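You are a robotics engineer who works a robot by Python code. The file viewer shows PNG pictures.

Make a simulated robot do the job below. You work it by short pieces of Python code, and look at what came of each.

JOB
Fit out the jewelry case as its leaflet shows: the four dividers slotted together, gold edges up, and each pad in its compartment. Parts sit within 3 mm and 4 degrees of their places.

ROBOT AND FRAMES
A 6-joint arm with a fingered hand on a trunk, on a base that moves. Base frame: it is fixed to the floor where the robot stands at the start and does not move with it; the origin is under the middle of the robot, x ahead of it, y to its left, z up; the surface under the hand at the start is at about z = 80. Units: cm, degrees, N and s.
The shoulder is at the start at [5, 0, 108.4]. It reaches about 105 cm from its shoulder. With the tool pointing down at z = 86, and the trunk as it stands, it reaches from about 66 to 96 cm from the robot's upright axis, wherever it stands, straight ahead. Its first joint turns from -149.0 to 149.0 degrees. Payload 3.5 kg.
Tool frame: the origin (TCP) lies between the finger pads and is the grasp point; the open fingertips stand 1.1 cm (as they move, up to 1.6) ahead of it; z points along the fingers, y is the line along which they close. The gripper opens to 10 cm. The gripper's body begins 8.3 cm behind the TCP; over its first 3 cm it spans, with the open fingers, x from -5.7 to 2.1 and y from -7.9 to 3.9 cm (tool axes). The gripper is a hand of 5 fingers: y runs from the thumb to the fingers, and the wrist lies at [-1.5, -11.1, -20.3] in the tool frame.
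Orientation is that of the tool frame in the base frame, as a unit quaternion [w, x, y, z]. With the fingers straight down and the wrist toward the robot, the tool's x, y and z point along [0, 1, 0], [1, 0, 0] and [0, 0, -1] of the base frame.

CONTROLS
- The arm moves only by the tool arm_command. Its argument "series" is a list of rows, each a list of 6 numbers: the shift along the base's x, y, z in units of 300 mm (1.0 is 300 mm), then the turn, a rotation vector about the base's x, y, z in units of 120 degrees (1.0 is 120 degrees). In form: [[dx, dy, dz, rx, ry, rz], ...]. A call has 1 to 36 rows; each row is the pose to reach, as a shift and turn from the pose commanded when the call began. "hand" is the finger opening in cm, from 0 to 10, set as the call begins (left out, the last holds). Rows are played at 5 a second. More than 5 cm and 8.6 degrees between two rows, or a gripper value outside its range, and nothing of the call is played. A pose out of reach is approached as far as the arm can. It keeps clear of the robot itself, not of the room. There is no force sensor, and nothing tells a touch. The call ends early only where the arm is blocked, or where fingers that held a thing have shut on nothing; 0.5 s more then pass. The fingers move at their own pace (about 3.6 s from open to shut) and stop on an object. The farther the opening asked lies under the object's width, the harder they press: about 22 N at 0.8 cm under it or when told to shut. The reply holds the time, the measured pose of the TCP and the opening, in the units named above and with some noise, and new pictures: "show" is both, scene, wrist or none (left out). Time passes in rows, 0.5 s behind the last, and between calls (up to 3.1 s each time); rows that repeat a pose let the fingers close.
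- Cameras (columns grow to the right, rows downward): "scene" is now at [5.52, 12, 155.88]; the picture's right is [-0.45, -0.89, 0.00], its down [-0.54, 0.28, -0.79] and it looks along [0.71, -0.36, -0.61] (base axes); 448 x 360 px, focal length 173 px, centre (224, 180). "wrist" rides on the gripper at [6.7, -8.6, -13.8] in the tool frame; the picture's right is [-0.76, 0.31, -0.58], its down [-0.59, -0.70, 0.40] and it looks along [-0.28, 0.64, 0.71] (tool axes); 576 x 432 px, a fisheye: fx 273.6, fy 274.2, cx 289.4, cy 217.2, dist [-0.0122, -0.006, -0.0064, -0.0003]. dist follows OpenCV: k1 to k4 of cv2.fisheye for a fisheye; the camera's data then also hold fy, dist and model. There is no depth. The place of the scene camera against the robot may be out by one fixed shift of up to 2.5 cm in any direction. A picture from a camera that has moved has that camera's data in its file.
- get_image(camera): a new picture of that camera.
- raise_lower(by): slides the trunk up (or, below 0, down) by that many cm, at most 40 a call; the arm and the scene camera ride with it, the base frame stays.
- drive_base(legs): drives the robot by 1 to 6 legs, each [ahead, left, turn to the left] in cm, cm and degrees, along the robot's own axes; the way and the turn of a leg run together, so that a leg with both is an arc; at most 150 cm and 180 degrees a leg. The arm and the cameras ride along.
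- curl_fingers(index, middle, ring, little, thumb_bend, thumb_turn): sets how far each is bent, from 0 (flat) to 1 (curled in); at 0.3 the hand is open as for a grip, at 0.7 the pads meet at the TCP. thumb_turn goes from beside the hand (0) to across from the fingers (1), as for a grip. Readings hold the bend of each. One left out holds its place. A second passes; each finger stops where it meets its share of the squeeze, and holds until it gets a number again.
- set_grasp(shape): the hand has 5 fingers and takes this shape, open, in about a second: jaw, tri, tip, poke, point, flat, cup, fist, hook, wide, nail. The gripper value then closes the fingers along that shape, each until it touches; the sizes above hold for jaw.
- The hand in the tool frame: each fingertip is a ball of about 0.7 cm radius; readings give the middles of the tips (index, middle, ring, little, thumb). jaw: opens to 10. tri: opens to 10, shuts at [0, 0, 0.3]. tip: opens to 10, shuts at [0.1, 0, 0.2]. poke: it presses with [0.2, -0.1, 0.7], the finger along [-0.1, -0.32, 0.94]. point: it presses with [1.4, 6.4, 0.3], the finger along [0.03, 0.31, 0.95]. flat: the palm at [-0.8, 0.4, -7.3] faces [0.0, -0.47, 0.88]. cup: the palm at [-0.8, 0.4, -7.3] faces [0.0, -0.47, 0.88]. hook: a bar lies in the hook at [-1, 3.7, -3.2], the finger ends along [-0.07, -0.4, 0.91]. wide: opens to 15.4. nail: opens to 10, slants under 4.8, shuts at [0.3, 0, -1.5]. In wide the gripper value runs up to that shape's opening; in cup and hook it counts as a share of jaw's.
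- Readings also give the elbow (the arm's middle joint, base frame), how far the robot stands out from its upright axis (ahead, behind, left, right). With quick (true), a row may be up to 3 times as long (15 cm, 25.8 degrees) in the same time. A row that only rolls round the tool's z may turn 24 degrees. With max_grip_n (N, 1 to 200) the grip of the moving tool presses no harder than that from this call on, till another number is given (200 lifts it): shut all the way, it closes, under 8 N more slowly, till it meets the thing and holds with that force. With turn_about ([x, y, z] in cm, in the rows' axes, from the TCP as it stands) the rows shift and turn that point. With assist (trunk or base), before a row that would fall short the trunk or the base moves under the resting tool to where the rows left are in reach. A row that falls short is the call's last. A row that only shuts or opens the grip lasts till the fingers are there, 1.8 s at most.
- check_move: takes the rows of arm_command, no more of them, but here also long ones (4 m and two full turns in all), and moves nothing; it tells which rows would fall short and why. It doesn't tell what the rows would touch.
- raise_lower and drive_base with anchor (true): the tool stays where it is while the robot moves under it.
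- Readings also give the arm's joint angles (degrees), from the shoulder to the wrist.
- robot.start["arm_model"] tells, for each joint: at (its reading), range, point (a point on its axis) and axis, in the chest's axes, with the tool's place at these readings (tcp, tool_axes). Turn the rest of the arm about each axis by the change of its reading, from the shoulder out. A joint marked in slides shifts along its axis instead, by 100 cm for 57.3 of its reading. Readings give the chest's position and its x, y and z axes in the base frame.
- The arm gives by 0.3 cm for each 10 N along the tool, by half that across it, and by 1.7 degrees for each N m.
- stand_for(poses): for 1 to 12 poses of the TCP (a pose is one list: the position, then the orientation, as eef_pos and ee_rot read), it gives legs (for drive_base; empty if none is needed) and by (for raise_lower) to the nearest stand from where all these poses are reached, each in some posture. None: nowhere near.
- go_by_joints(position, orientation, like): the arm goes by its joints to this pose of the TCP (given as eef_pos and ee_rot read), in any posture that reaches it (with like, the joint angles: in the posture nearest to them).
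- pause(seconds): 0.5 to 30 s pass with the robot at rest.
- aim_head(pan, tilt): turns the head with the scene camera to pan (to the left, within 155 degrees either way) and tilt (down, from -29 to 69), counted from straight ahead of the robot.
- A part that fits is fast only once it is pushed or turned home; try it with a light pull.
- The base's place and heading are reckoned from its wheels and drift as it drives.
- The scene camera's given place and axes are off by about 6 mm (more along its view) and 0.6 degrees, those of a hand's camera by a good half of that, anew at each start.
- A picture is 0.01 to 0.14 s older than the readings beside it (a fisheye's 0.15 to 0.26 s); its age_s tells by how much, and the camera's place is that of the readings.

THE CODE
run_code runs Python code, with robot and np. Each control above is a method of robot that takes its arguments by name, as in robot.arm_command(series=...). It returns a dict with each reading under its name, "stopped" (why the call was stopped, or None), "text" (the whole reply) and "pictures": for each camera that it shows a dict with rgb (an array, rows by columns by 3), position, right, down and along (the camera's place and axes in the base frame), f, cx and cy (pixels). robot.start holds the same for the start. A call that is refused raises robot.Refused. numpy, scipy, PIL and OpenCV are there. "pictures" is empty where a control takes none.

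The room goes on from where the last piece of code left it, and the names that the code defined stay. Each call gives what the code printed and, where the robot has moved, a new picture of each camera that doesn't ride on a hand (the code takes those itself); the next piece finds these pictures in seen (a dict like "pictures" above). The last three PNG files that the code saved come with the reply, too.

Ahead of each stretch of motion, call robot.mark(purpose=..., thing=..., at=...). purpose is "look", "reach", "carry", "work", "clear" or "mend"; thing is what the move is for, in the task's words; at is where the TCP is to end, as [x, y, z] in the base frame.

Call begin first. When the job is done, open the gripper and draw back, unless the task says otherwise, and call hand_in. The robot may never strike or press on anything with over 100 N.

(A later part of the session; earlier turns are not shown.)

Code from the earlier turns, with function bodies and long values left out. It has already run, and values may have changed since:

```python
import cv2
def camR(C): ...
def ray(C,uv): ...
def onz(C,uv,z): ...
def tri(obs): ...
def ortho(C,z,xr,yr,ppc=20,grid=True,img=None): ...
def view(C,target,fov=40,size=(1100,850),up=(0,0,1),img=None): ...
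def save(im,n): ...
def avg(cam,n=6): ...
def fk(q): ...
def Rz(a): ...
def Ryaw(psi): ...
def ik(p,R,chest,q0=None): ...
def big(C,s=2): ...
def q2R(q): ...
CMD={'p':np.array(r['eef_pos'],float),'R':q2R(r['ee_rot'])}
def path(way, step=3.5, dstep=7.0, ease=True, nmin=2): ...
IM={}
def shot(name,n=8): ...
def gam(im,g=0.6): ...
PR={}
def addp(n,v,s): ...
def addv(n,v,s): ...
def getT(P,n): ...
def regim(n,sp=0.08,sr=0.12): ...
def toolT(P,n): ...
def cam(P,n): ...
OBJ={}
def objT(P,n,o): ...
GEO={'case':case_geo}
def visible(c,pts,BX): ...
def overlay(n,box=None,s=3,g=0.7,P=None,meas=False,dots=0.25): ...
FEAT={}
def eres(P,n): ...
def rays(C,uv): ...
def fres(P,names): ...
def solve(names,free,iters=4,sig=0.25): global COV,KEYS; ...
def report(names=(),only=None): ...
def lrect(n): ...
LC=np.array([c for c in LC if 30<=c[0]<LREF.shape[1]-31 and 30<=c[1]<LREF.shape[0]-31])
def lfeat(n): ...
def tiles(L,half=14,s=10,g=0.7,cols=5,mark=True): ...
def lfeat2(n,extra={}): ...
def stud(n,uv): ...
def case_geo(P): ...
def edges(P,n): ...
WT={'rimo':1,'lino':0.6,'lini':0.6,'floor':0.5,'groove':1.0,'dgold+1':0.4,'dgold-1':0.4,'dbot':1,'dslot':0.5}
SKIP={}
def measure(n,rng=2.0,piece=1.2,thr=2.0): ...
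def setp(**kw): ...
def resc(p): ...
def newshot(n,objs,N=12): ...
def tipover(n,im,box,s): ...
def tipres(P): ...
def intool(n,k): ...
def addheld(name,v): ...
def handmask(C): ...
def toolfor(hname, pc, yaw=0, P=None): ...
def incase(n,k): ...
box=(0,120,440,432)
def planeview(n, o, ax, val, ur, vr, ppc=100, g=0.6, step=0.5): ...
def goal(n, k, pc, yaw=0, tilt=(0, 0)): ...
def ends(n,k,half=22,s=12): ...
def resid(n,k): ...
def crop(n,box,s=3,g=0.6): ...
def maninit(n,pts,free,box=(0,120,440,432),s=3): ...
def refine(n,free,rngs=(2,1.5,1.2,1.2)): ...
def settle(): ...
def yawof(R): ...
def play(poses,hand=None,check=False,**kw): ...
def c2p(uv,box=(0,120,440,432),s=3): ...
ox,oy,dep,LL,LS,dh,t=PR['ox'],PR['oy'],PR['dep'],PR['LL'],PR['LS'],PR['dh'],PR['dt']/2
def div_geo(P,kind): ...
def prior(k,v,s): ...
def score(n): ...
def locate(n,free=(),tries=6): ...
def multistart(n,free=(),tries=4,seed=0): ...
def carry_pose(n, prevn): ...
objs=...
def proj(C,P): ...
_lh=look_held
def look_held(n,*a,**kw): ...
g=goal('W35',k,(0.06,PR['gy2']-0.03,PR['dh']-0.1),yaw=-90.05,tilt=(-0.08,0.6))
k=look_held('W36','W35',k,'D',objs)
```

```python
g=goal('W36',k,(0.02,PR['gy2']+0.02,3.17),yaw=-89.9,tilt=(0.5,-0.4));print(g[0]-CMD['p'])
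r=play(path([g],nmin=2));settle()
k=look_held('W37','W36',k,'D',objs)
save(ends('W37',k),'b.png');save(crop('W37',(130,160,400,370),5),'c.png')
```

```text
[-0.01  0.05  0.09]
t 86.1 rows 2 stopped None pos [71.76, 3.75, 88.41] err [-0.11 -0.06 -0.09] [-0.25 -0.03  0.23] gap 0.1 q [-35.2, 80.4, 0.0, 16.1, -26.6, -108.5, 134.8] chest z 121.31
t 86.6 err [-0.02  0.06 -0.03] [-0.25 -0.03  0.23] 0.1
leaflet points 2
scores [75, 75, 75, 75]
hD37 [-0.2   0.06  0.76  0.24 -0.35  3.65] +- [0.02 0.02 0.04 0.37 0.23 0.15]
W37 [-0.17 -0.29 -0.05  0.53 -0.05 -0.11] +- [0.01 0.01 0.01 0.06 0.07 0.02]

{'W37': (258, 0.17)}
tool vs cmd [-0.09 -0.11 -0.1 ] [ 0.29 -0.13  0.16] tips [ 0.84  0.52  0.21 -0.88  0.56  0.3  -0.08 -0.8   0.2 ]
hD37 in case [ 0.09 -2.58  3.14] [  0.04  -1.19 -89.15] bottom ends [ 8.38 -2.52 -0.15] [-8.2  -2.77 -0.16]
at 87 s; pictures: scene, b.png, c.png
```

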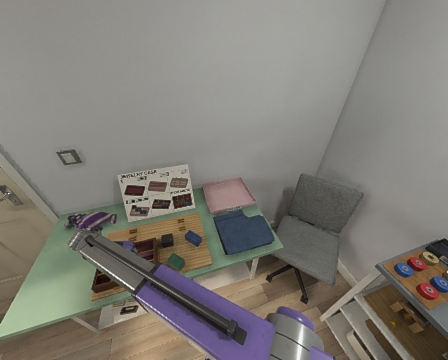

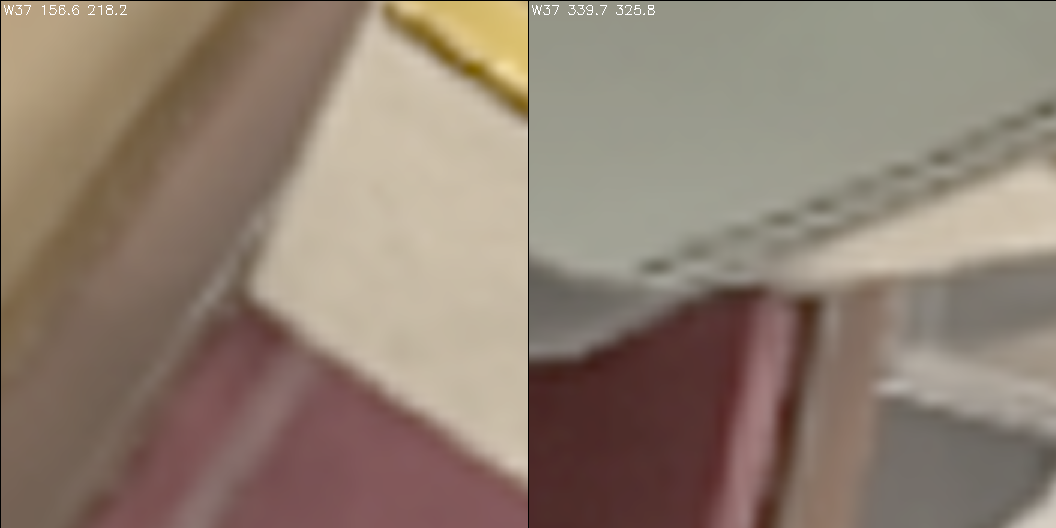

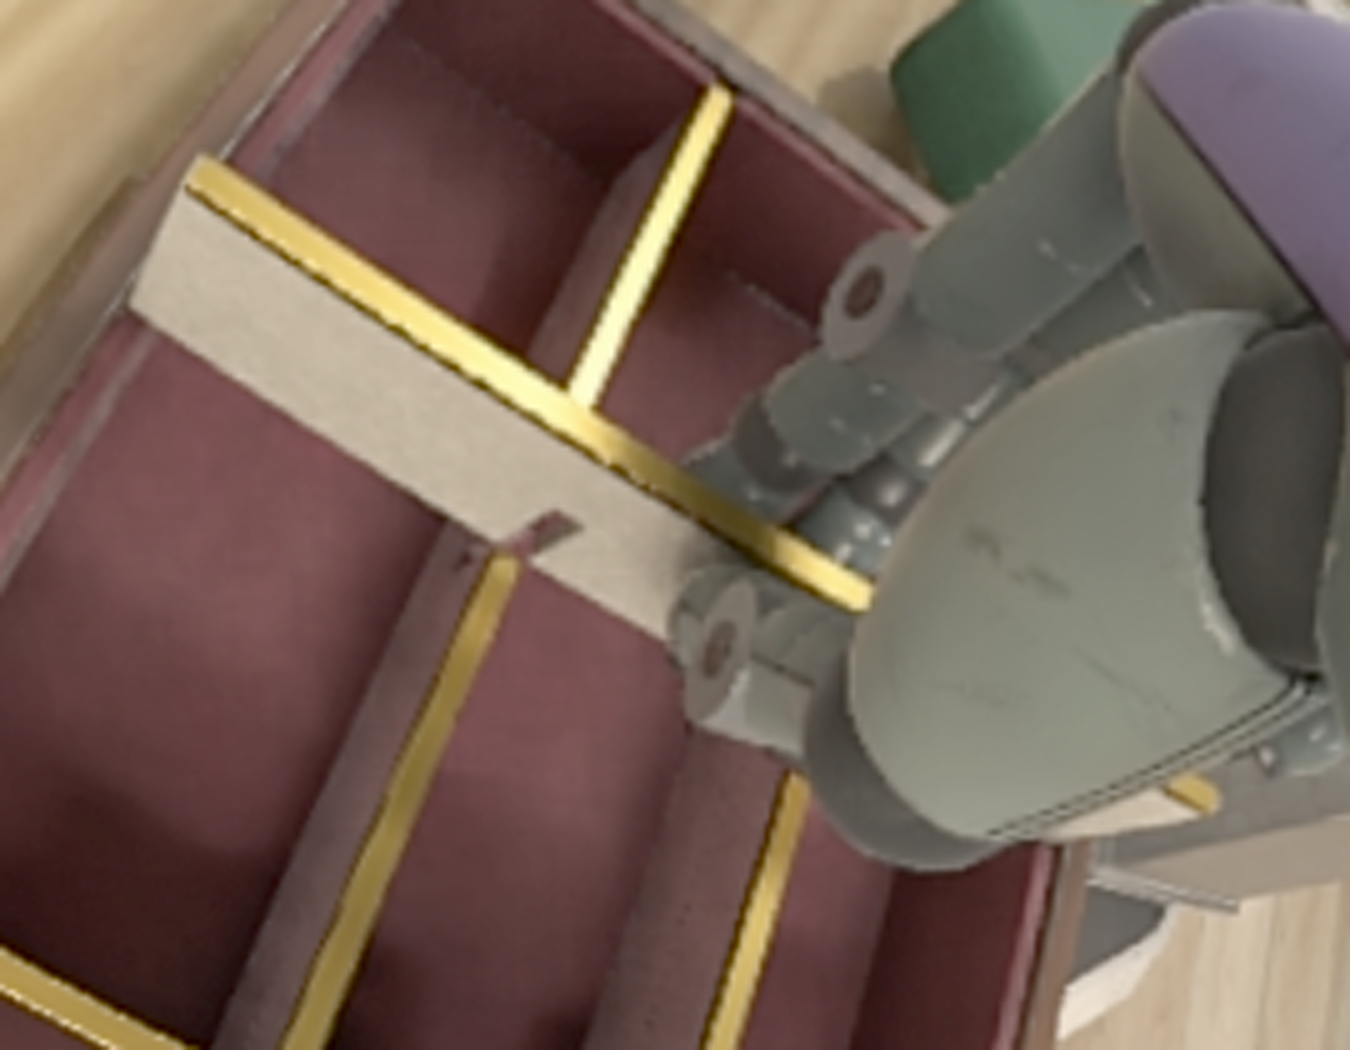

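```python
g=goal('W37',k,(0.03,PR['gy2']+0.05,3.22),yaw=-90.1,tilt=(0.04,-0.9));print(g[0]-CMD['p'])
r=play(path([g],nmin=2));settle()
k=look_held('W38','W37',k,'D',objs);resid('W38',k)
save(ends('W38',k),'b.png');save(overlay('W38',box,3),'c.png')
```

```text
[-0.05  0.06  0.08]
t 87.2 rows 2 stopped None pos [71.78, 3.89, 88.57] err [-0.04  0.02 -0.  ] [-0.33 -0.13  0.39] gap 0.1 q [-35.1, 80.6, 0.0, 16.1, -26.0, -108.7, 135.7] chest z 121.31
t 87.7 err [-0.05  0.    0.03] [-0.22 -0.14  0.28] 0.1
leaflet points 2
scores [71, 71, 71, 71]
hD38 [-0.2   0.06  0.76  0.45 -0.4   3.69] +- [0.02 0.02 0.03 0.35 0.22 0.15]
W38 [-0.16 -0.34 -0.1   0.58 -0.06 -0.12] +- [0.01 0.02 0.01 0.06 0.08 0.02]

{'W38': (258, 0.18)}
tool vs cmd [-0.12 -0.1  -0.07] [ 0.4  -0.18  0.06] tips [ 0.84  0.52  0.21 -0.88  0.56  0.3  -0.08 -0.8   0.2 ]
hD38 in case [ 0.01 -2.53  3.26] [  0.29  -0.84 -90.16] bottom ends [ 8.32 -2.6  -0.  ] [-8.27 -2.55 -0.09]
(129, 'dbot') [-0.03, 0.01]
(130, 'dgold-1') [0.04, -0.02, 0.01, 0.03, -0.02, 0.06, 0.02]
(131, 'dbot') [0.05, 0.04, -0.01, -0.02, -0.03, 0.03, 0.0]
(132, 'dend-1-1') [0.11, -0.04, 0.08, -0.2]
(133, 'dend-1+1') [-0.03, -0.33, 0.16, 0.01]
(136, 'dslot') [0.17, 0.29]
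(137, 'dslot') [-0.35, -0.1]
(148, 'dslot') [-0.69]
(150, 'gend') [0.05]
(151, 'gend') [-0.18]
at 88 s; pictures: scene, b.png, c.png
```

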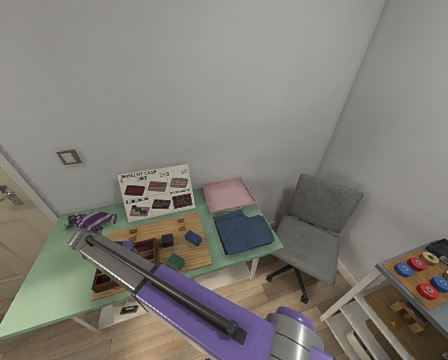

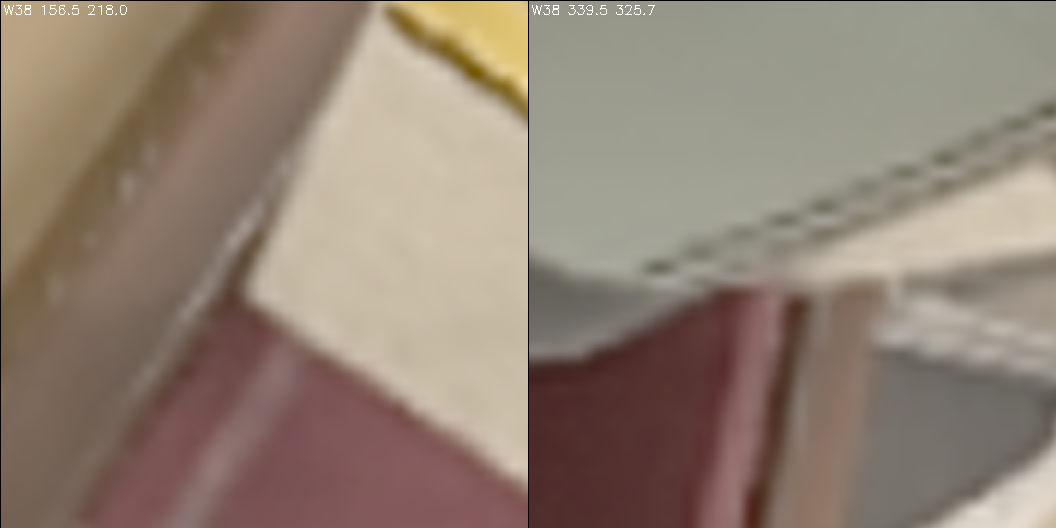

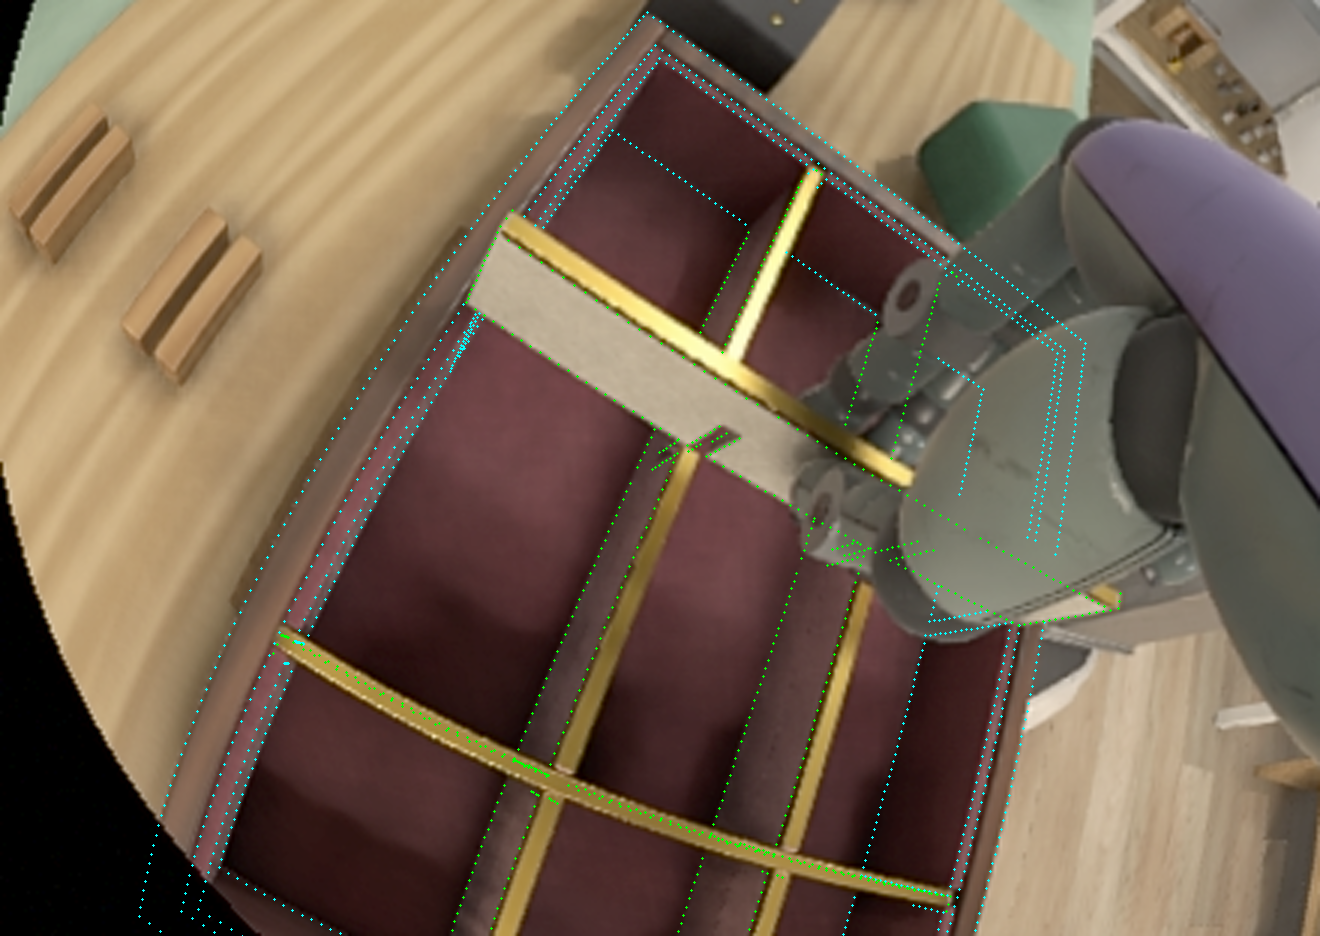

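```python
def gold_geo(P):
    E,B=div_geo(P,'C');L=P['LS'];t=P['gt']
    return [('gtop',(s*t,a,0.256),(s*t,b,0.256),(-s,0,0),(0.6,0.7,-0.3)) for s in (-1,1) for a,b in [(-L+0.4,-2.7),(-1.7,2.8),(3.8,L-0.4)]],B
addp('gt',0.2,0.03);GEO['Cg']=gold_geo
addv('Cg',[0,PR['gy1']-0.02,PR['dh']-PR['dep'],0,0,90],[.01,.035,.03,.05,.01,.15])
objs=[('case','case','w'),('Ain','A','case'),('Bin','B','case'),('Cg','Cg','case')]
NS=['W34','W35','W36','W37','W38']
for n in NS: OBJ[n]=objs+[OBJ[n][-1]]
for rng in (3,2,1.5,1.2):
    for n in NS: measure(n,rng,piece=0.9)
    solve(NS,NS+['Cg','gt','Ain','Bin'],iters=3)
report(NS)
for n in NS: incase(n,'hD'+n[1:])
save(overlay('W38',box,3),'c.png')
```

```text
Ain [ 2.24 -0.   -0.67  0.03  0.66  0.08] +- [0.01 0.02 0.06 0.1  0.09 0.03]
Bin [ -3.27  -0.02  -0.63  -0.02  -0.13 180.09] +- [0.03 0.02 0.06 0.1  0.15 0.08]
W34 [-0.21 -0.13 -0.01  0.21  0.03 -0.18] +- [0.01 0.02 0.01 0.07 0.07 0.02]
W35 [-0.07 -0.23 -0.06  0.15  0.04 -0.29] +- [0.01 0.02 0.01 0.06 0.07 0.02]
W36 [-0.22 -0.05 -0.02  0.18  0.05 -0.19] +- [0.01 0.02 0.01 0.06 0.07 0.02]
W37 [-0.15 -0.15 -0.01  0.2  -0.02 -0.14] +- [0.01 0.02 0.01 0.06 0.07 0.02]
W38 [-0.13 -0.18 -0.06  0.19 -0.06 -0.14] +- [0.01 0.02 0.01 0.07 0.07 0.02]
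Cg [-0.    5.79 -0.58 -0.   -0.   89.98] +- [0.01 0.01 0.03 0.05 0.01 0.02]
gt=0.227(0.001)
{'W34': (309, 0.12), 'W35': (298, 0.13), 'W36': (298, 0.13), 'W37': (296, 0.12), 'W38': (299, 0.12)}
hD34 in case [-0.01 -2.61  3.91] [ -0.19   1.63 -88.41] bottom ends [ 8.26 -2.29  0.58] [-8.32 -2.75  0.64]
hD35 in case [-0.   -2.59  3.43] [ -0.17   0.49 -89.78] bottom ends [ 8.28 -2.53  0.1 ] [-8.31 -2.59  0.15]
hD36 in case [ 0.03 -2.47  3.12] [  0.69  -0.86 -88.8 ] bottom ends [ 8.36 -2.34 -0.09] [-8.22 -2.69 -0.29]
hD37 in case [ 0.08 -2.44  3.18] [  0.06  -1.52 -89.18] bottom ends [ 8.38 -2.4  -0.11] [-8.2  -2.64 -0.13]
hD38 in case [ 0.   -2.36  3.3 ] [  0.35  -1.23 -90.18] bottom ends [ 8.32 -2.46  0.05] [-8.27 -2.41 -0.05]
at 88 s; pictures: c.png
```

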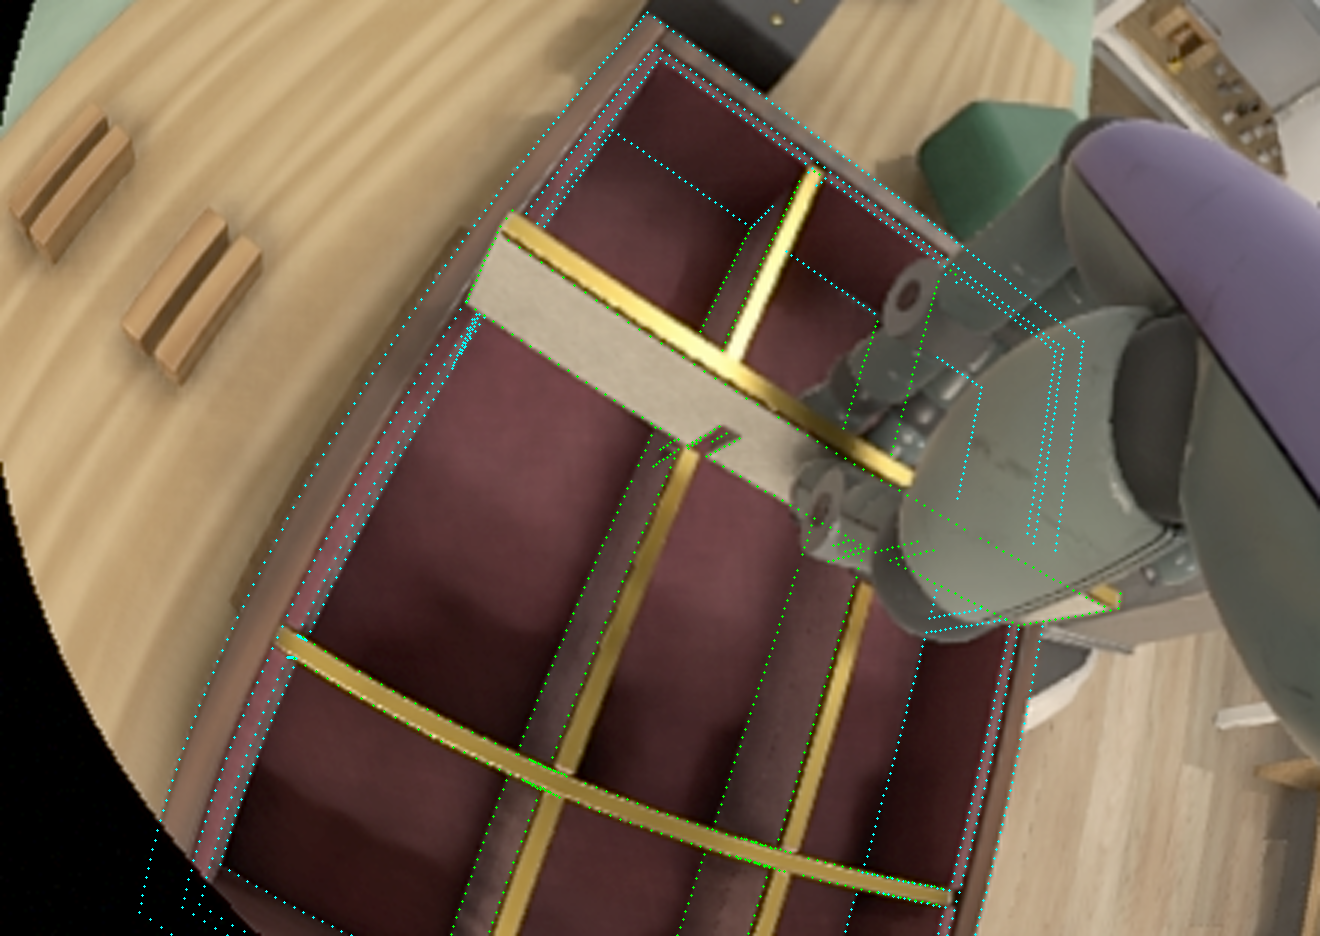

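```python
g1=goal('W38',k,(0.025,PR['gy2']+0.04,PR['dh']-0.03),yaw=-90.05,tilt=(0.25,-1.0))
g2=goal('W38',k,(0.025,PR['gy2']+0.04,PR['dh']-0.75),yaw=-90.05,tilt=(0.25,-1.0));print(g1[0]-CMD['p'])
r=play([g1,(g1[0]*0.88+g2[0]*0.12,g1[1]),(g1[0]*0.5+g2[0]*0.5,g1[1]),g2]);settle()
k=look_held('W39','W38',k,'D',objs)
save(ends('W39',k),'b.png');save(crop('W39',(130,160,400,370),5),'c.png')
```

```text
[-0.01 -0.18 -0.03]
t 89.1 rows 4 stopped None pos [71.69, 3.75, 87.94] err [-0.12  0.06  0.11] [-0.57 -0.19  0.15] gap 0.1 q [-35.0, 80.1, 0.0, 16.1, -25.9, -108.3, 135.9] chest z 121.31
t 89.6 err [-0.12  0.06  0.11] [-0.57 -0.19  0.15] 0.1
leaflet points 2
scores [94, 95, 95, 95]
hD39 [-0.21  0.06  0.76  0.36 -0.59  3.79] +- [0.02 0.02 0.04 0.41 0.24 0.17]
W39 [ 0.07 -0.2   0.01  0.14  0.05 -0.19] +- [0.01 0.   0.01 0.05 0.07 0.02]

{'W39': (289, 0.14)}
tool vs cmd [-0.07  0.09  0.03] [-0.29 -0.18 -0.08] tips [ 0.84  0.52  0.21 -0.88  0.56  0.3  -0.08 -0.8   0.2 ]
hD39 in case [ 0.04 -2.49  2.61] [  0.2   -1.48 -90.08] bottom ends [ 8.35 -2.59 -0.66] [-8.24 -2.57 -0.72]
at 90 s; pictures: scene, b.png, c.png
```

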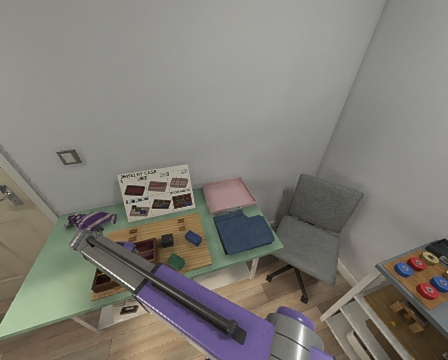

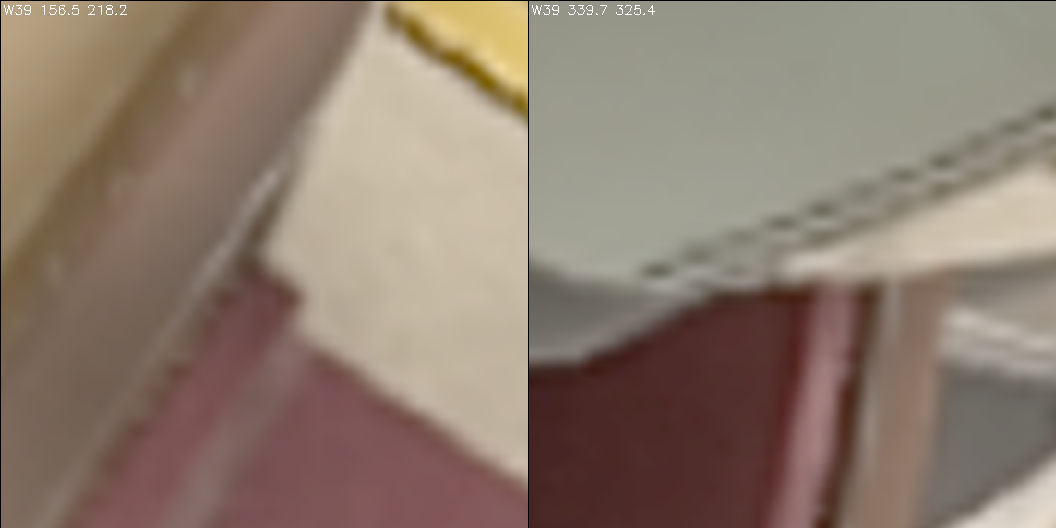

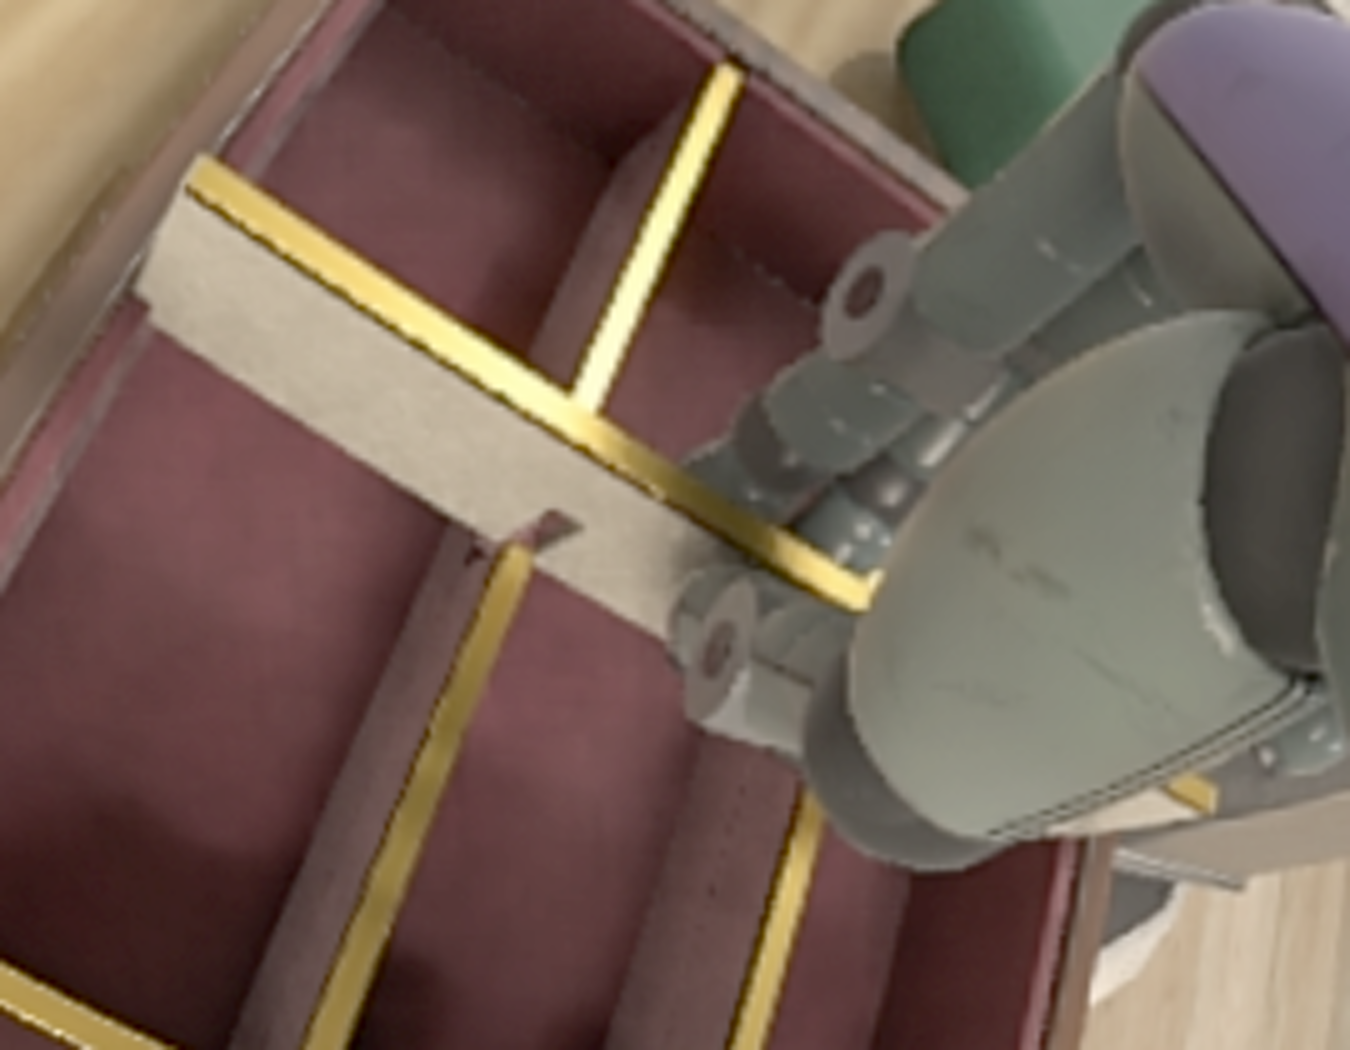

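```python
g1=goal('W39',k,(0.03,PR['gy2']+0.01,PR['dh']-1.6),yaw=-90.05,tilt=(0.1,-0.3))
g2=goal('W39',k,(0.03,PR['gy2']+0.0,PR['dh']-2.7),yaw=-90.05,tilt=(0.1,-0.2))
r=play(path([g1,g2],step=0.55));settle()
k=look_held('W40','W39',k,'D',objs)
save(crop('W40',(130,160,400,370),5),'c.png')
```

```text
t 91.2 rows 6 stopped None pos [71.8, 3.72, 85.9] err [0.01 0.1  0.09] [-0.13 -0.17  0.11] gap 0.1 q [-34.6, 78.7, 0.0, 16.0, -24.5, -105.9, 136.2] chest z 121.31
t 91.7 err [0.01 0.1  0.09] [-0.13 -0.17  0.11] 0.1
leaflet points 0
scores [81, 81, 81, 81]
hD40 [-0.22  0.08  0.76  0.22 -0.59  3.79] +- [0.03 0.02 0.04 0.49 0.26 0.22]
W40 [-0.17 -0.13 -0.08  0.08  0.25 -0.19] +- [0.   0.   0.01 0.05 0.07 0.02]

{'W40': (266, 0.18)}
tool vs cmd [-0.11  0.03  0.  ] [ 0.05  0.03 -0.08] tips [ 0.84  0.52  0.21 -0.88  0.56  0.3  -0.02 -0.84  0.19]
hD40 in case [ 0.03 -2.65  0.57] [ -0.31   0.1  -90.04] bottom ends [ 8.3  -2.65 -2.77] [-8.29 -2.64 -2.69]
at 92 s; pictures: scene, c.png
```

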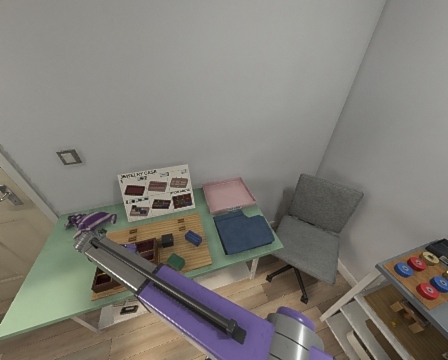

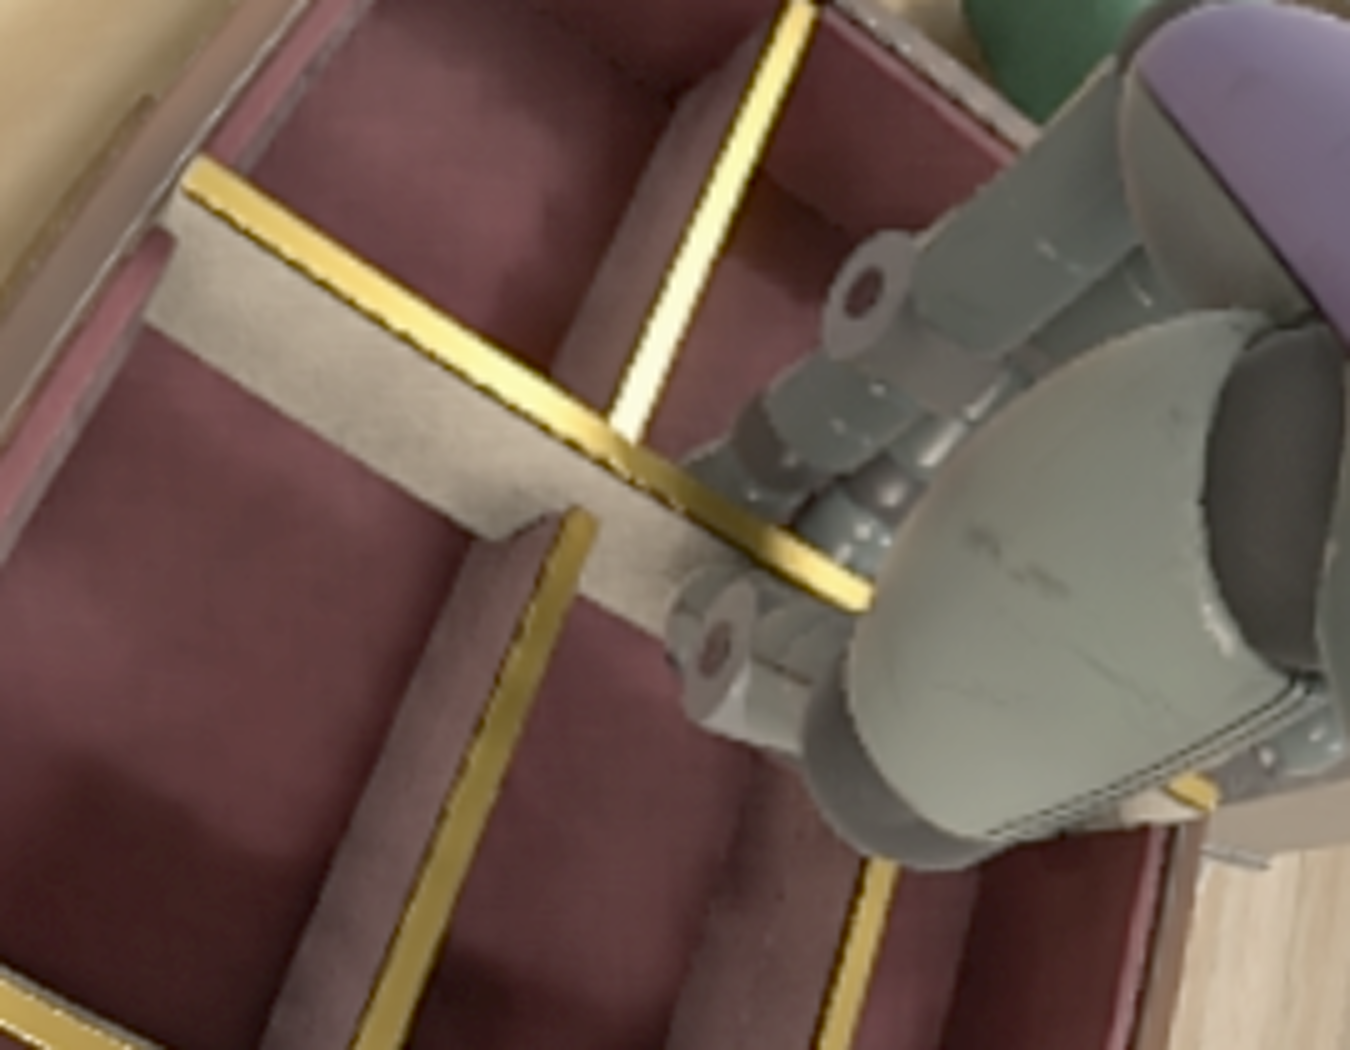

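```python
g=goal('W40',k,(0.02,PR['gy2']-0.03,PR['dh']-PR['dep']-0.12),yaw=-90.04,tilt=(-0.2,0.1));print(g[0]-CMD['p'])
r=play(path([g],nmin=4))
k=look_held('W41','W40',k,'D',objs)
save(crop('W41',box,3),'c.png')
L=[]
for p in [(76,-13,84),(62,-14,84),(71,-25,84)]:
    for n in ['W0','W1','W2','W3','W16','W23']:
        L.append((n,proj(cam(PR,n),p)))
save(tiles(L,half=62,s=2,cols=6,mark=False,g=0.6),'a.png')
```

```text
[ 0.    0.03 -1.27]
t 92.8 rows 4 stopped None pos [71.73, 3.78, 84.71] err [-0.06  0.13  0.17] [-0.11 -0.06  0.11] gap 0.1 q [-34.6, 77.9, 0.0, 16.2, -24.5, -105.1, 136.6] chest z 121.31
leaflet points 0
scores [75, 75, 75, 75]
hD41 [-0.2   0.08  0.76  0.15 -0.87  3.76] +- [0.04 0.04 0.05 0.53 0.27 0.38]
W41 [-0.12 -0.01  0.02  0.09  0.25 -0.19] +- [0.   0.   0.01 0.04 0.06 0.02]

{'W41': (263, 0.21)}
tool vs cmd [-0.08  0.01  0.14] [ 0.01  0.17 -0.12] tips [ 0.84  0.52  0.21 -0.88  0.56  0.3  -0.02 -0.84  0.19]
hD41 in case [ 0.06 -2.64 -0.56] [ -0.4   -0.24 -90.11] bottom ends [ 8.33 -2.67 -3.92] [-8.26 -2.64 -3.81]
at 93 s; pictures: scene, c.png, a.png
```

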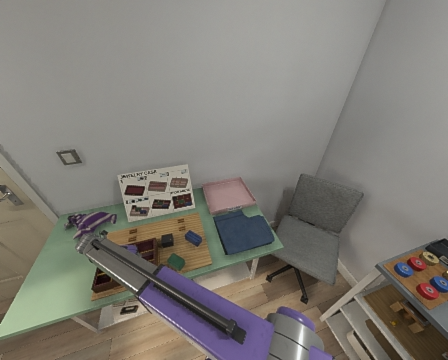

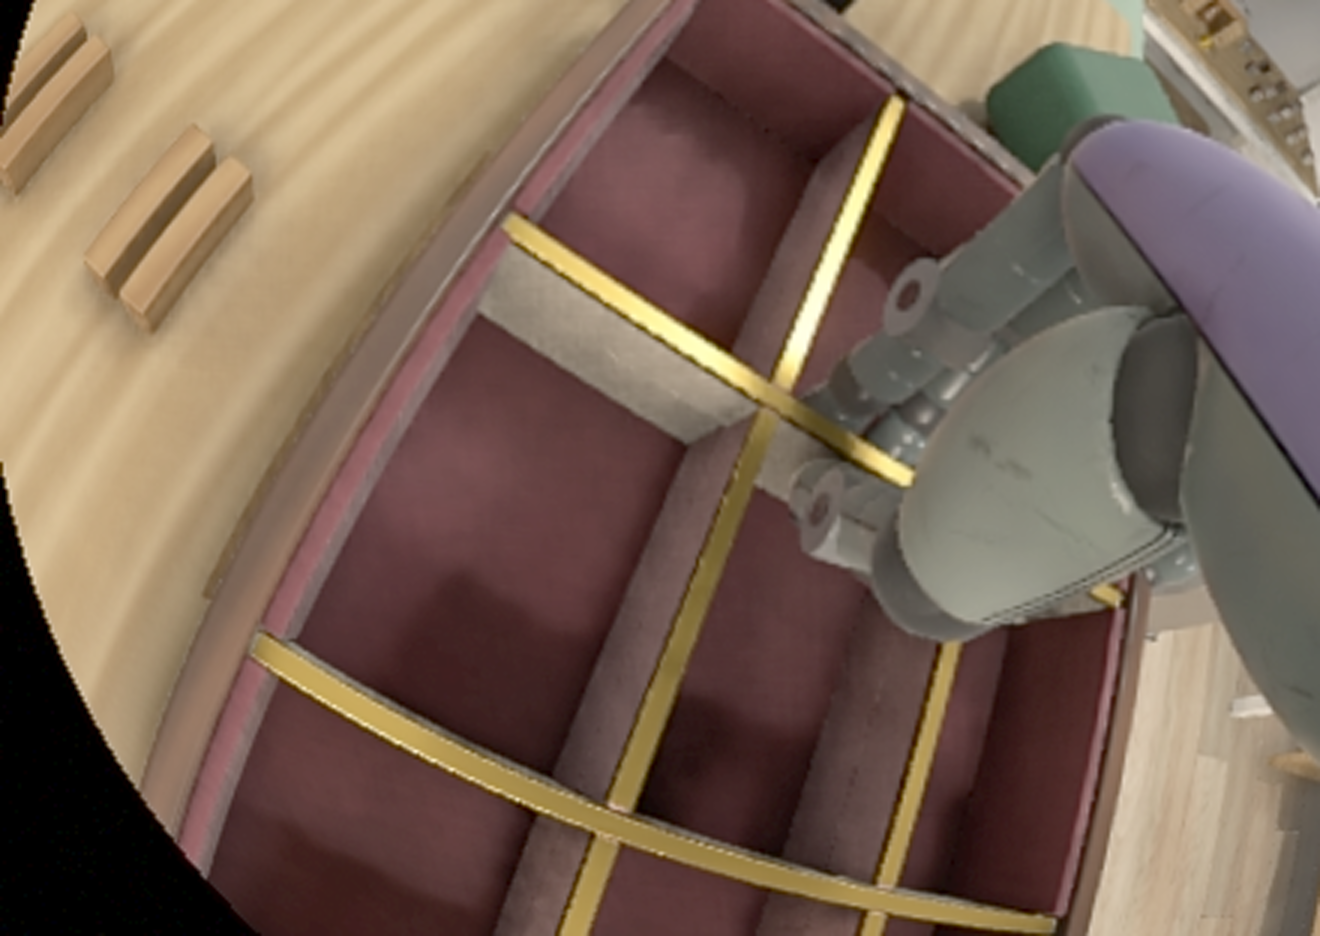

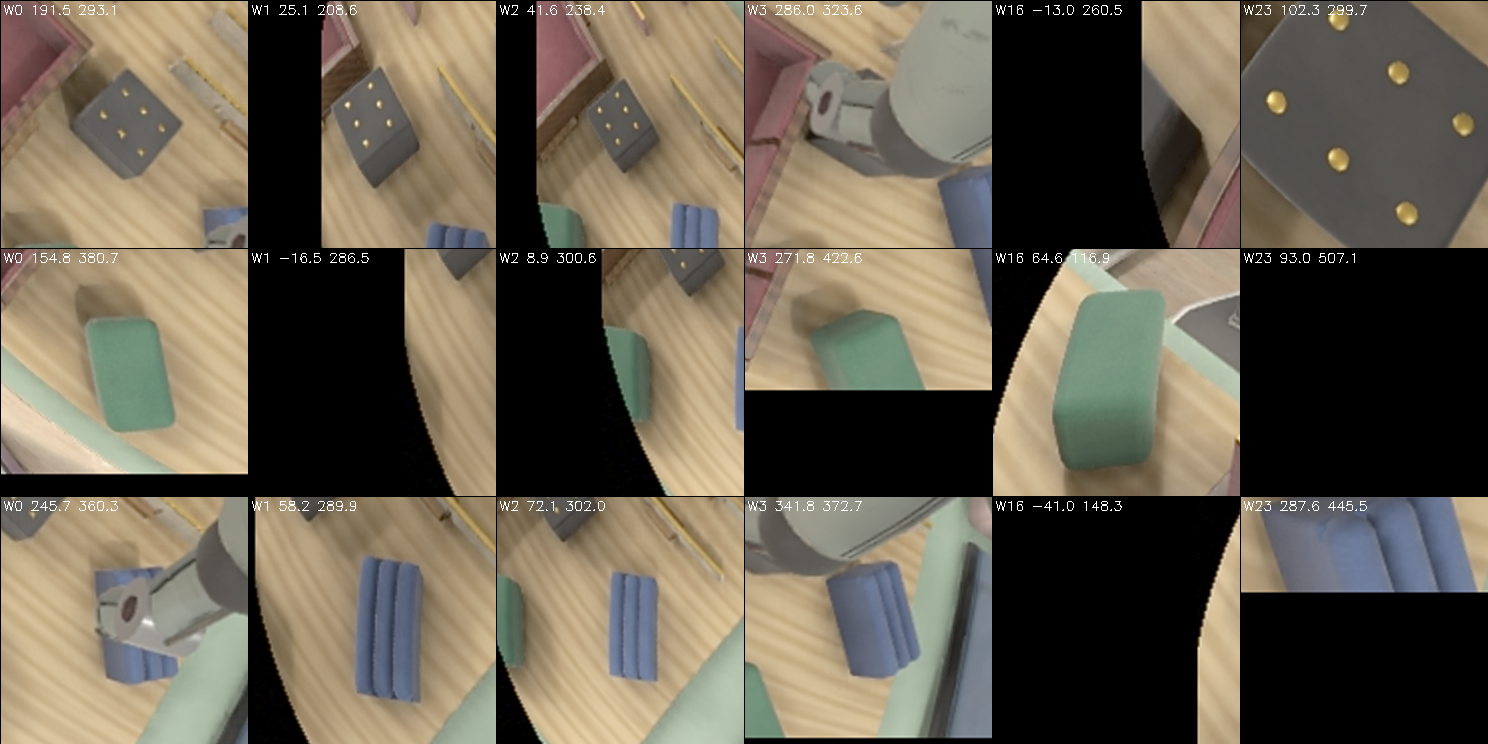

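```python
def pad_geo(P,kind,c):
    # origin: middle of the top; x short, y long
    a,b,h,r=[P[kind+s] for s in ('_a','_b','_h','_r')]
    lo=np.array([-a+r,-b+r,-h+r]);hi=np.array([a-r,b-r,-r]);E=[]
    for ax in range(3):
        i,j=[q for q in range(3) if q!=ax]
        for si in (-1,1):
            for sj in (-1,1):
                p=np.zeros(3);p[i]=hi[i] if si>0 else lo[i];p[j]=hi[j] if sj>0 else lo[j]
                d=np.array([c[i]-p[i],c[j]-p[j]]);d/=np.linalg.norm(d);n2=np.array([-d[1],d[0]])
                if n2@[si,sj]<0: n2=-n2
                ok=n2[0]*si>-0.0 and n2[1]*sj>-0.0
                n=np.zeros(3);n[i],n[j]=n2
                A=p+r*n;B=A.copy();A[ax]=lo[ax];B[ax]=hi[ax]
                tag='pad%d'%ax+('t' if (ax<2 and sj>0) else 'b' if ax<2 else 'v')
                E.append((tag if ok else 'off',A,B,-n,PADC[kind]))
    return E,[(lo-0.5*r,hi+0.5*r)]
PADC={'K':(-0.7,-0.6,-0.35),'G':(-0.9,0.3,0.1),'U':(-0.75,-0.4,0.5)}
def edges(P,n):
    A=[];tags=[];BX=[]
    for o in OBJ[n]:
        p,R=objT(P,n,o)
        E,B=pad_geo(P,o[1],(cam(P,n)['position']-p)@R) if o[1] in PADC else GEO[o[1]](P)
        A.append(np.array([[e[1],e[2]] for e in E],float)@R.T+p);tags+=[(o[0],e[0],e[3],e[4] if not(o[1] in PADC and o[2]!='w') else None,R,o) for e in E];BX.append((p,R,np.array(B,float)))
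    return np.concatenate(A),tags,BX
WT['off']=0
def overlay(n,box=None,s=3,g=0.6,P=None,dots=0.2):
    P=P or PR;C=cam(P,n);A,tags,BX=edges(P,n)
    x0,y0,x1,y1=box or (0,0,576,432)
    im=cv2.resize(gam(C['rgb'],g)[y0:y1,x0:x1],None,fx=s,fy=s,interpolation=cv2.INTER_CUBIC)
    for (a,b),t in zip(A,tags):
        if t[1]=='off': continue
        pts=a+np.linspace(0,1,int(np.linalg.norm(b-a)/dots)+2)[:,None]*(b-a)
        uv=proj(C,pts[visible(C['position'],pts,BX)])
        for u,v in uv: cv2.circle(im,(int(round((u-x0+.5)*s-.5)),int(round((v-y0+.5)*s-.5))),1,(0,255,255) if t[0]=='case' else (255,0,255) if t[5][1] in PADC else (0,255,0),-1)
    return im
save(np.hstack([ortho(cam(PR,n),85.9,(55,82),(-32,-7),20,img=gam(IM[n]['rgb'])) for n in ['W0','W1','W2']]),'a.png')
save(np.hstack([ortho(cam(PR,n),85.9,(55,82),(-32,-7),20,img=gam(IM[n]['rgb'])) for n in ['W23','W20','W3']]),'b.png')
for i in range(6): print(tri([(cam(PR,n),FEAT[n][len(LC)+2+i]) for n in ['W0','W1','W2','W23']])[0])
```

```text
[ 77.56 -11.65  85.86]
[ 77.14 -13.41  85.91]
[ 76.77 -15.16  85.82]
[ 75.23 -11.12  85.84]
[ 74.84 -12.88  85.72]
[ 74.39 -14.66  85.76]
at 93 s; pictures: a.png, b.png
```

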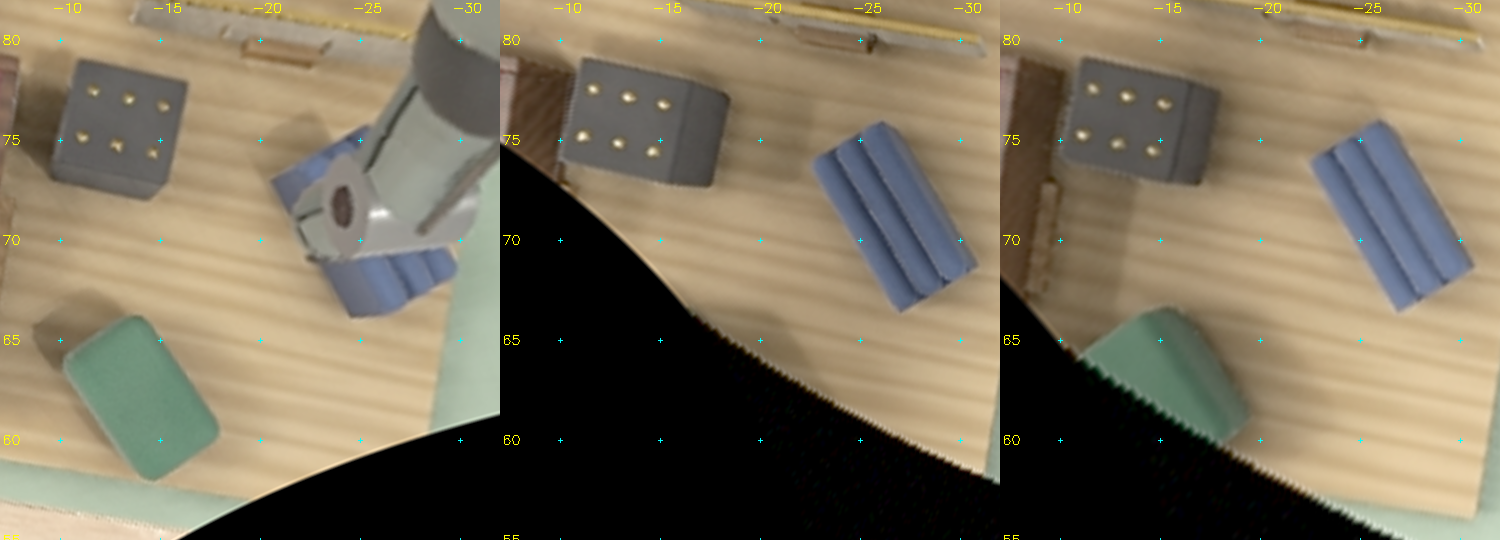

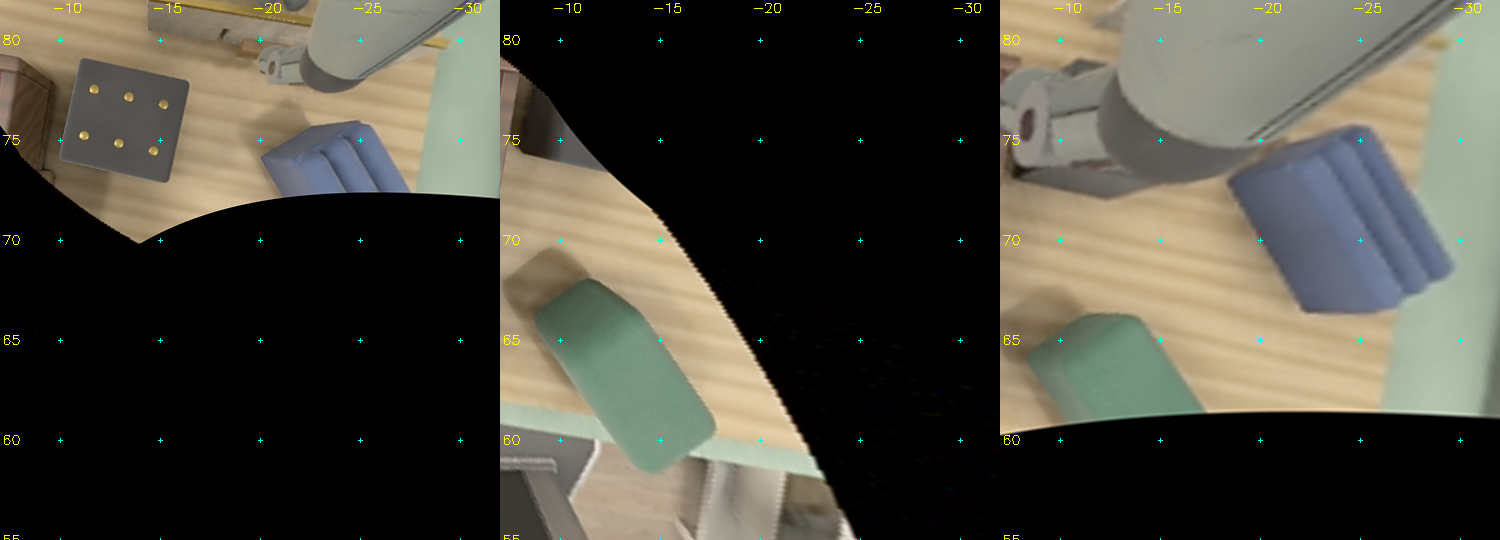

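```python
for kd,(a,b,h,rr) in {'K':(2.62,2.8,4.42,0.2),'G':(2.35,3.8,4.42,0.7),'U':(2.05,4.4,4.42,0.4)}.items():
    addp(kd+'_a',a,.15);addp(kd+'_b',b,.15);addp(kd+'_h',h,.15);addp(kd+'_r',rr,.1)
addv('K',[76.0,-13.15,85.75,0,0,-13.3],[.3,.3,.15,.1,.1,2]);addv('G',[62.15,-14.1,85.75,0,0,-58],[.3,.3,.15,.1,.1,2]);addv('U',[71.25,-26.4,85.75,0,0,-58.5],[.3,.3,.15,.1,.1,2])
NS=['W0','W1','W2','W3','W20','W22','W23']
for n in NS: OBJ[n]=[o for o in OBJ[n] if o[1] not in PADC]+[(q,q,'w') for q in 'KGU']
PD=[kd+s for kd in 'KGU' for s in ('_a','_b','_h','_r')]
for rng in (4,3,2,1.5):
    for n in NS: measure(n,rng)
    solve(NS,['K','G','U']+PD,iters=3)
report(NS)
save(np.hstack([overlay('W0',(120,250,300,432),4),overlay('W1',(0,160,130,342),4)]),'a.png')
save(np.hstack([overlay('W23',(10,200,360,432),3),overlay('W20',(20,20,130,252),3)]),'b.png')
save(overlay('W3',(220,300,400,432),5),'c.png')
```

```text
K [ 76.05 -13.19  85.69  -0.02   0.08 -12.33] +- [0.01 0.01 0.05 0.1  0.09 0.13]
G [ 62.03 -14.39  85.81  -0.02  -0.01 -55.95] +- [0.02 0.02 0.03 0.1  0.1  0.16]
U [ 71.25 -26.31  85.48  -0.02   0.04 -59.22] +- [0.01 0.01 0.03 0.09 0.1  0.16]
K_a=2.722(0.011) K_b=2.894(0.012) K_h=4.426(0.093) K_r=0.255(0.067) G_a=2.389(0.011) G_b=3.795(0.020) G_h=4.406(0.059) G_r=0.584(0.068) U_a=2.153(0.013) U_b=4.515(0.012) U_h=4.338(0.053) U_r=0.229(0.054)
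{'W0': (388, 0.19), 'W1': (124, 0.18), 'W2': (172, 0.22), 'W3': (421, 0.16), 'W20': (269, 0.14), 'W22': (237, 0.16), 'W23': (63, 0.08)}
at 93 s; pictures: a.png, b.png, c.png
```

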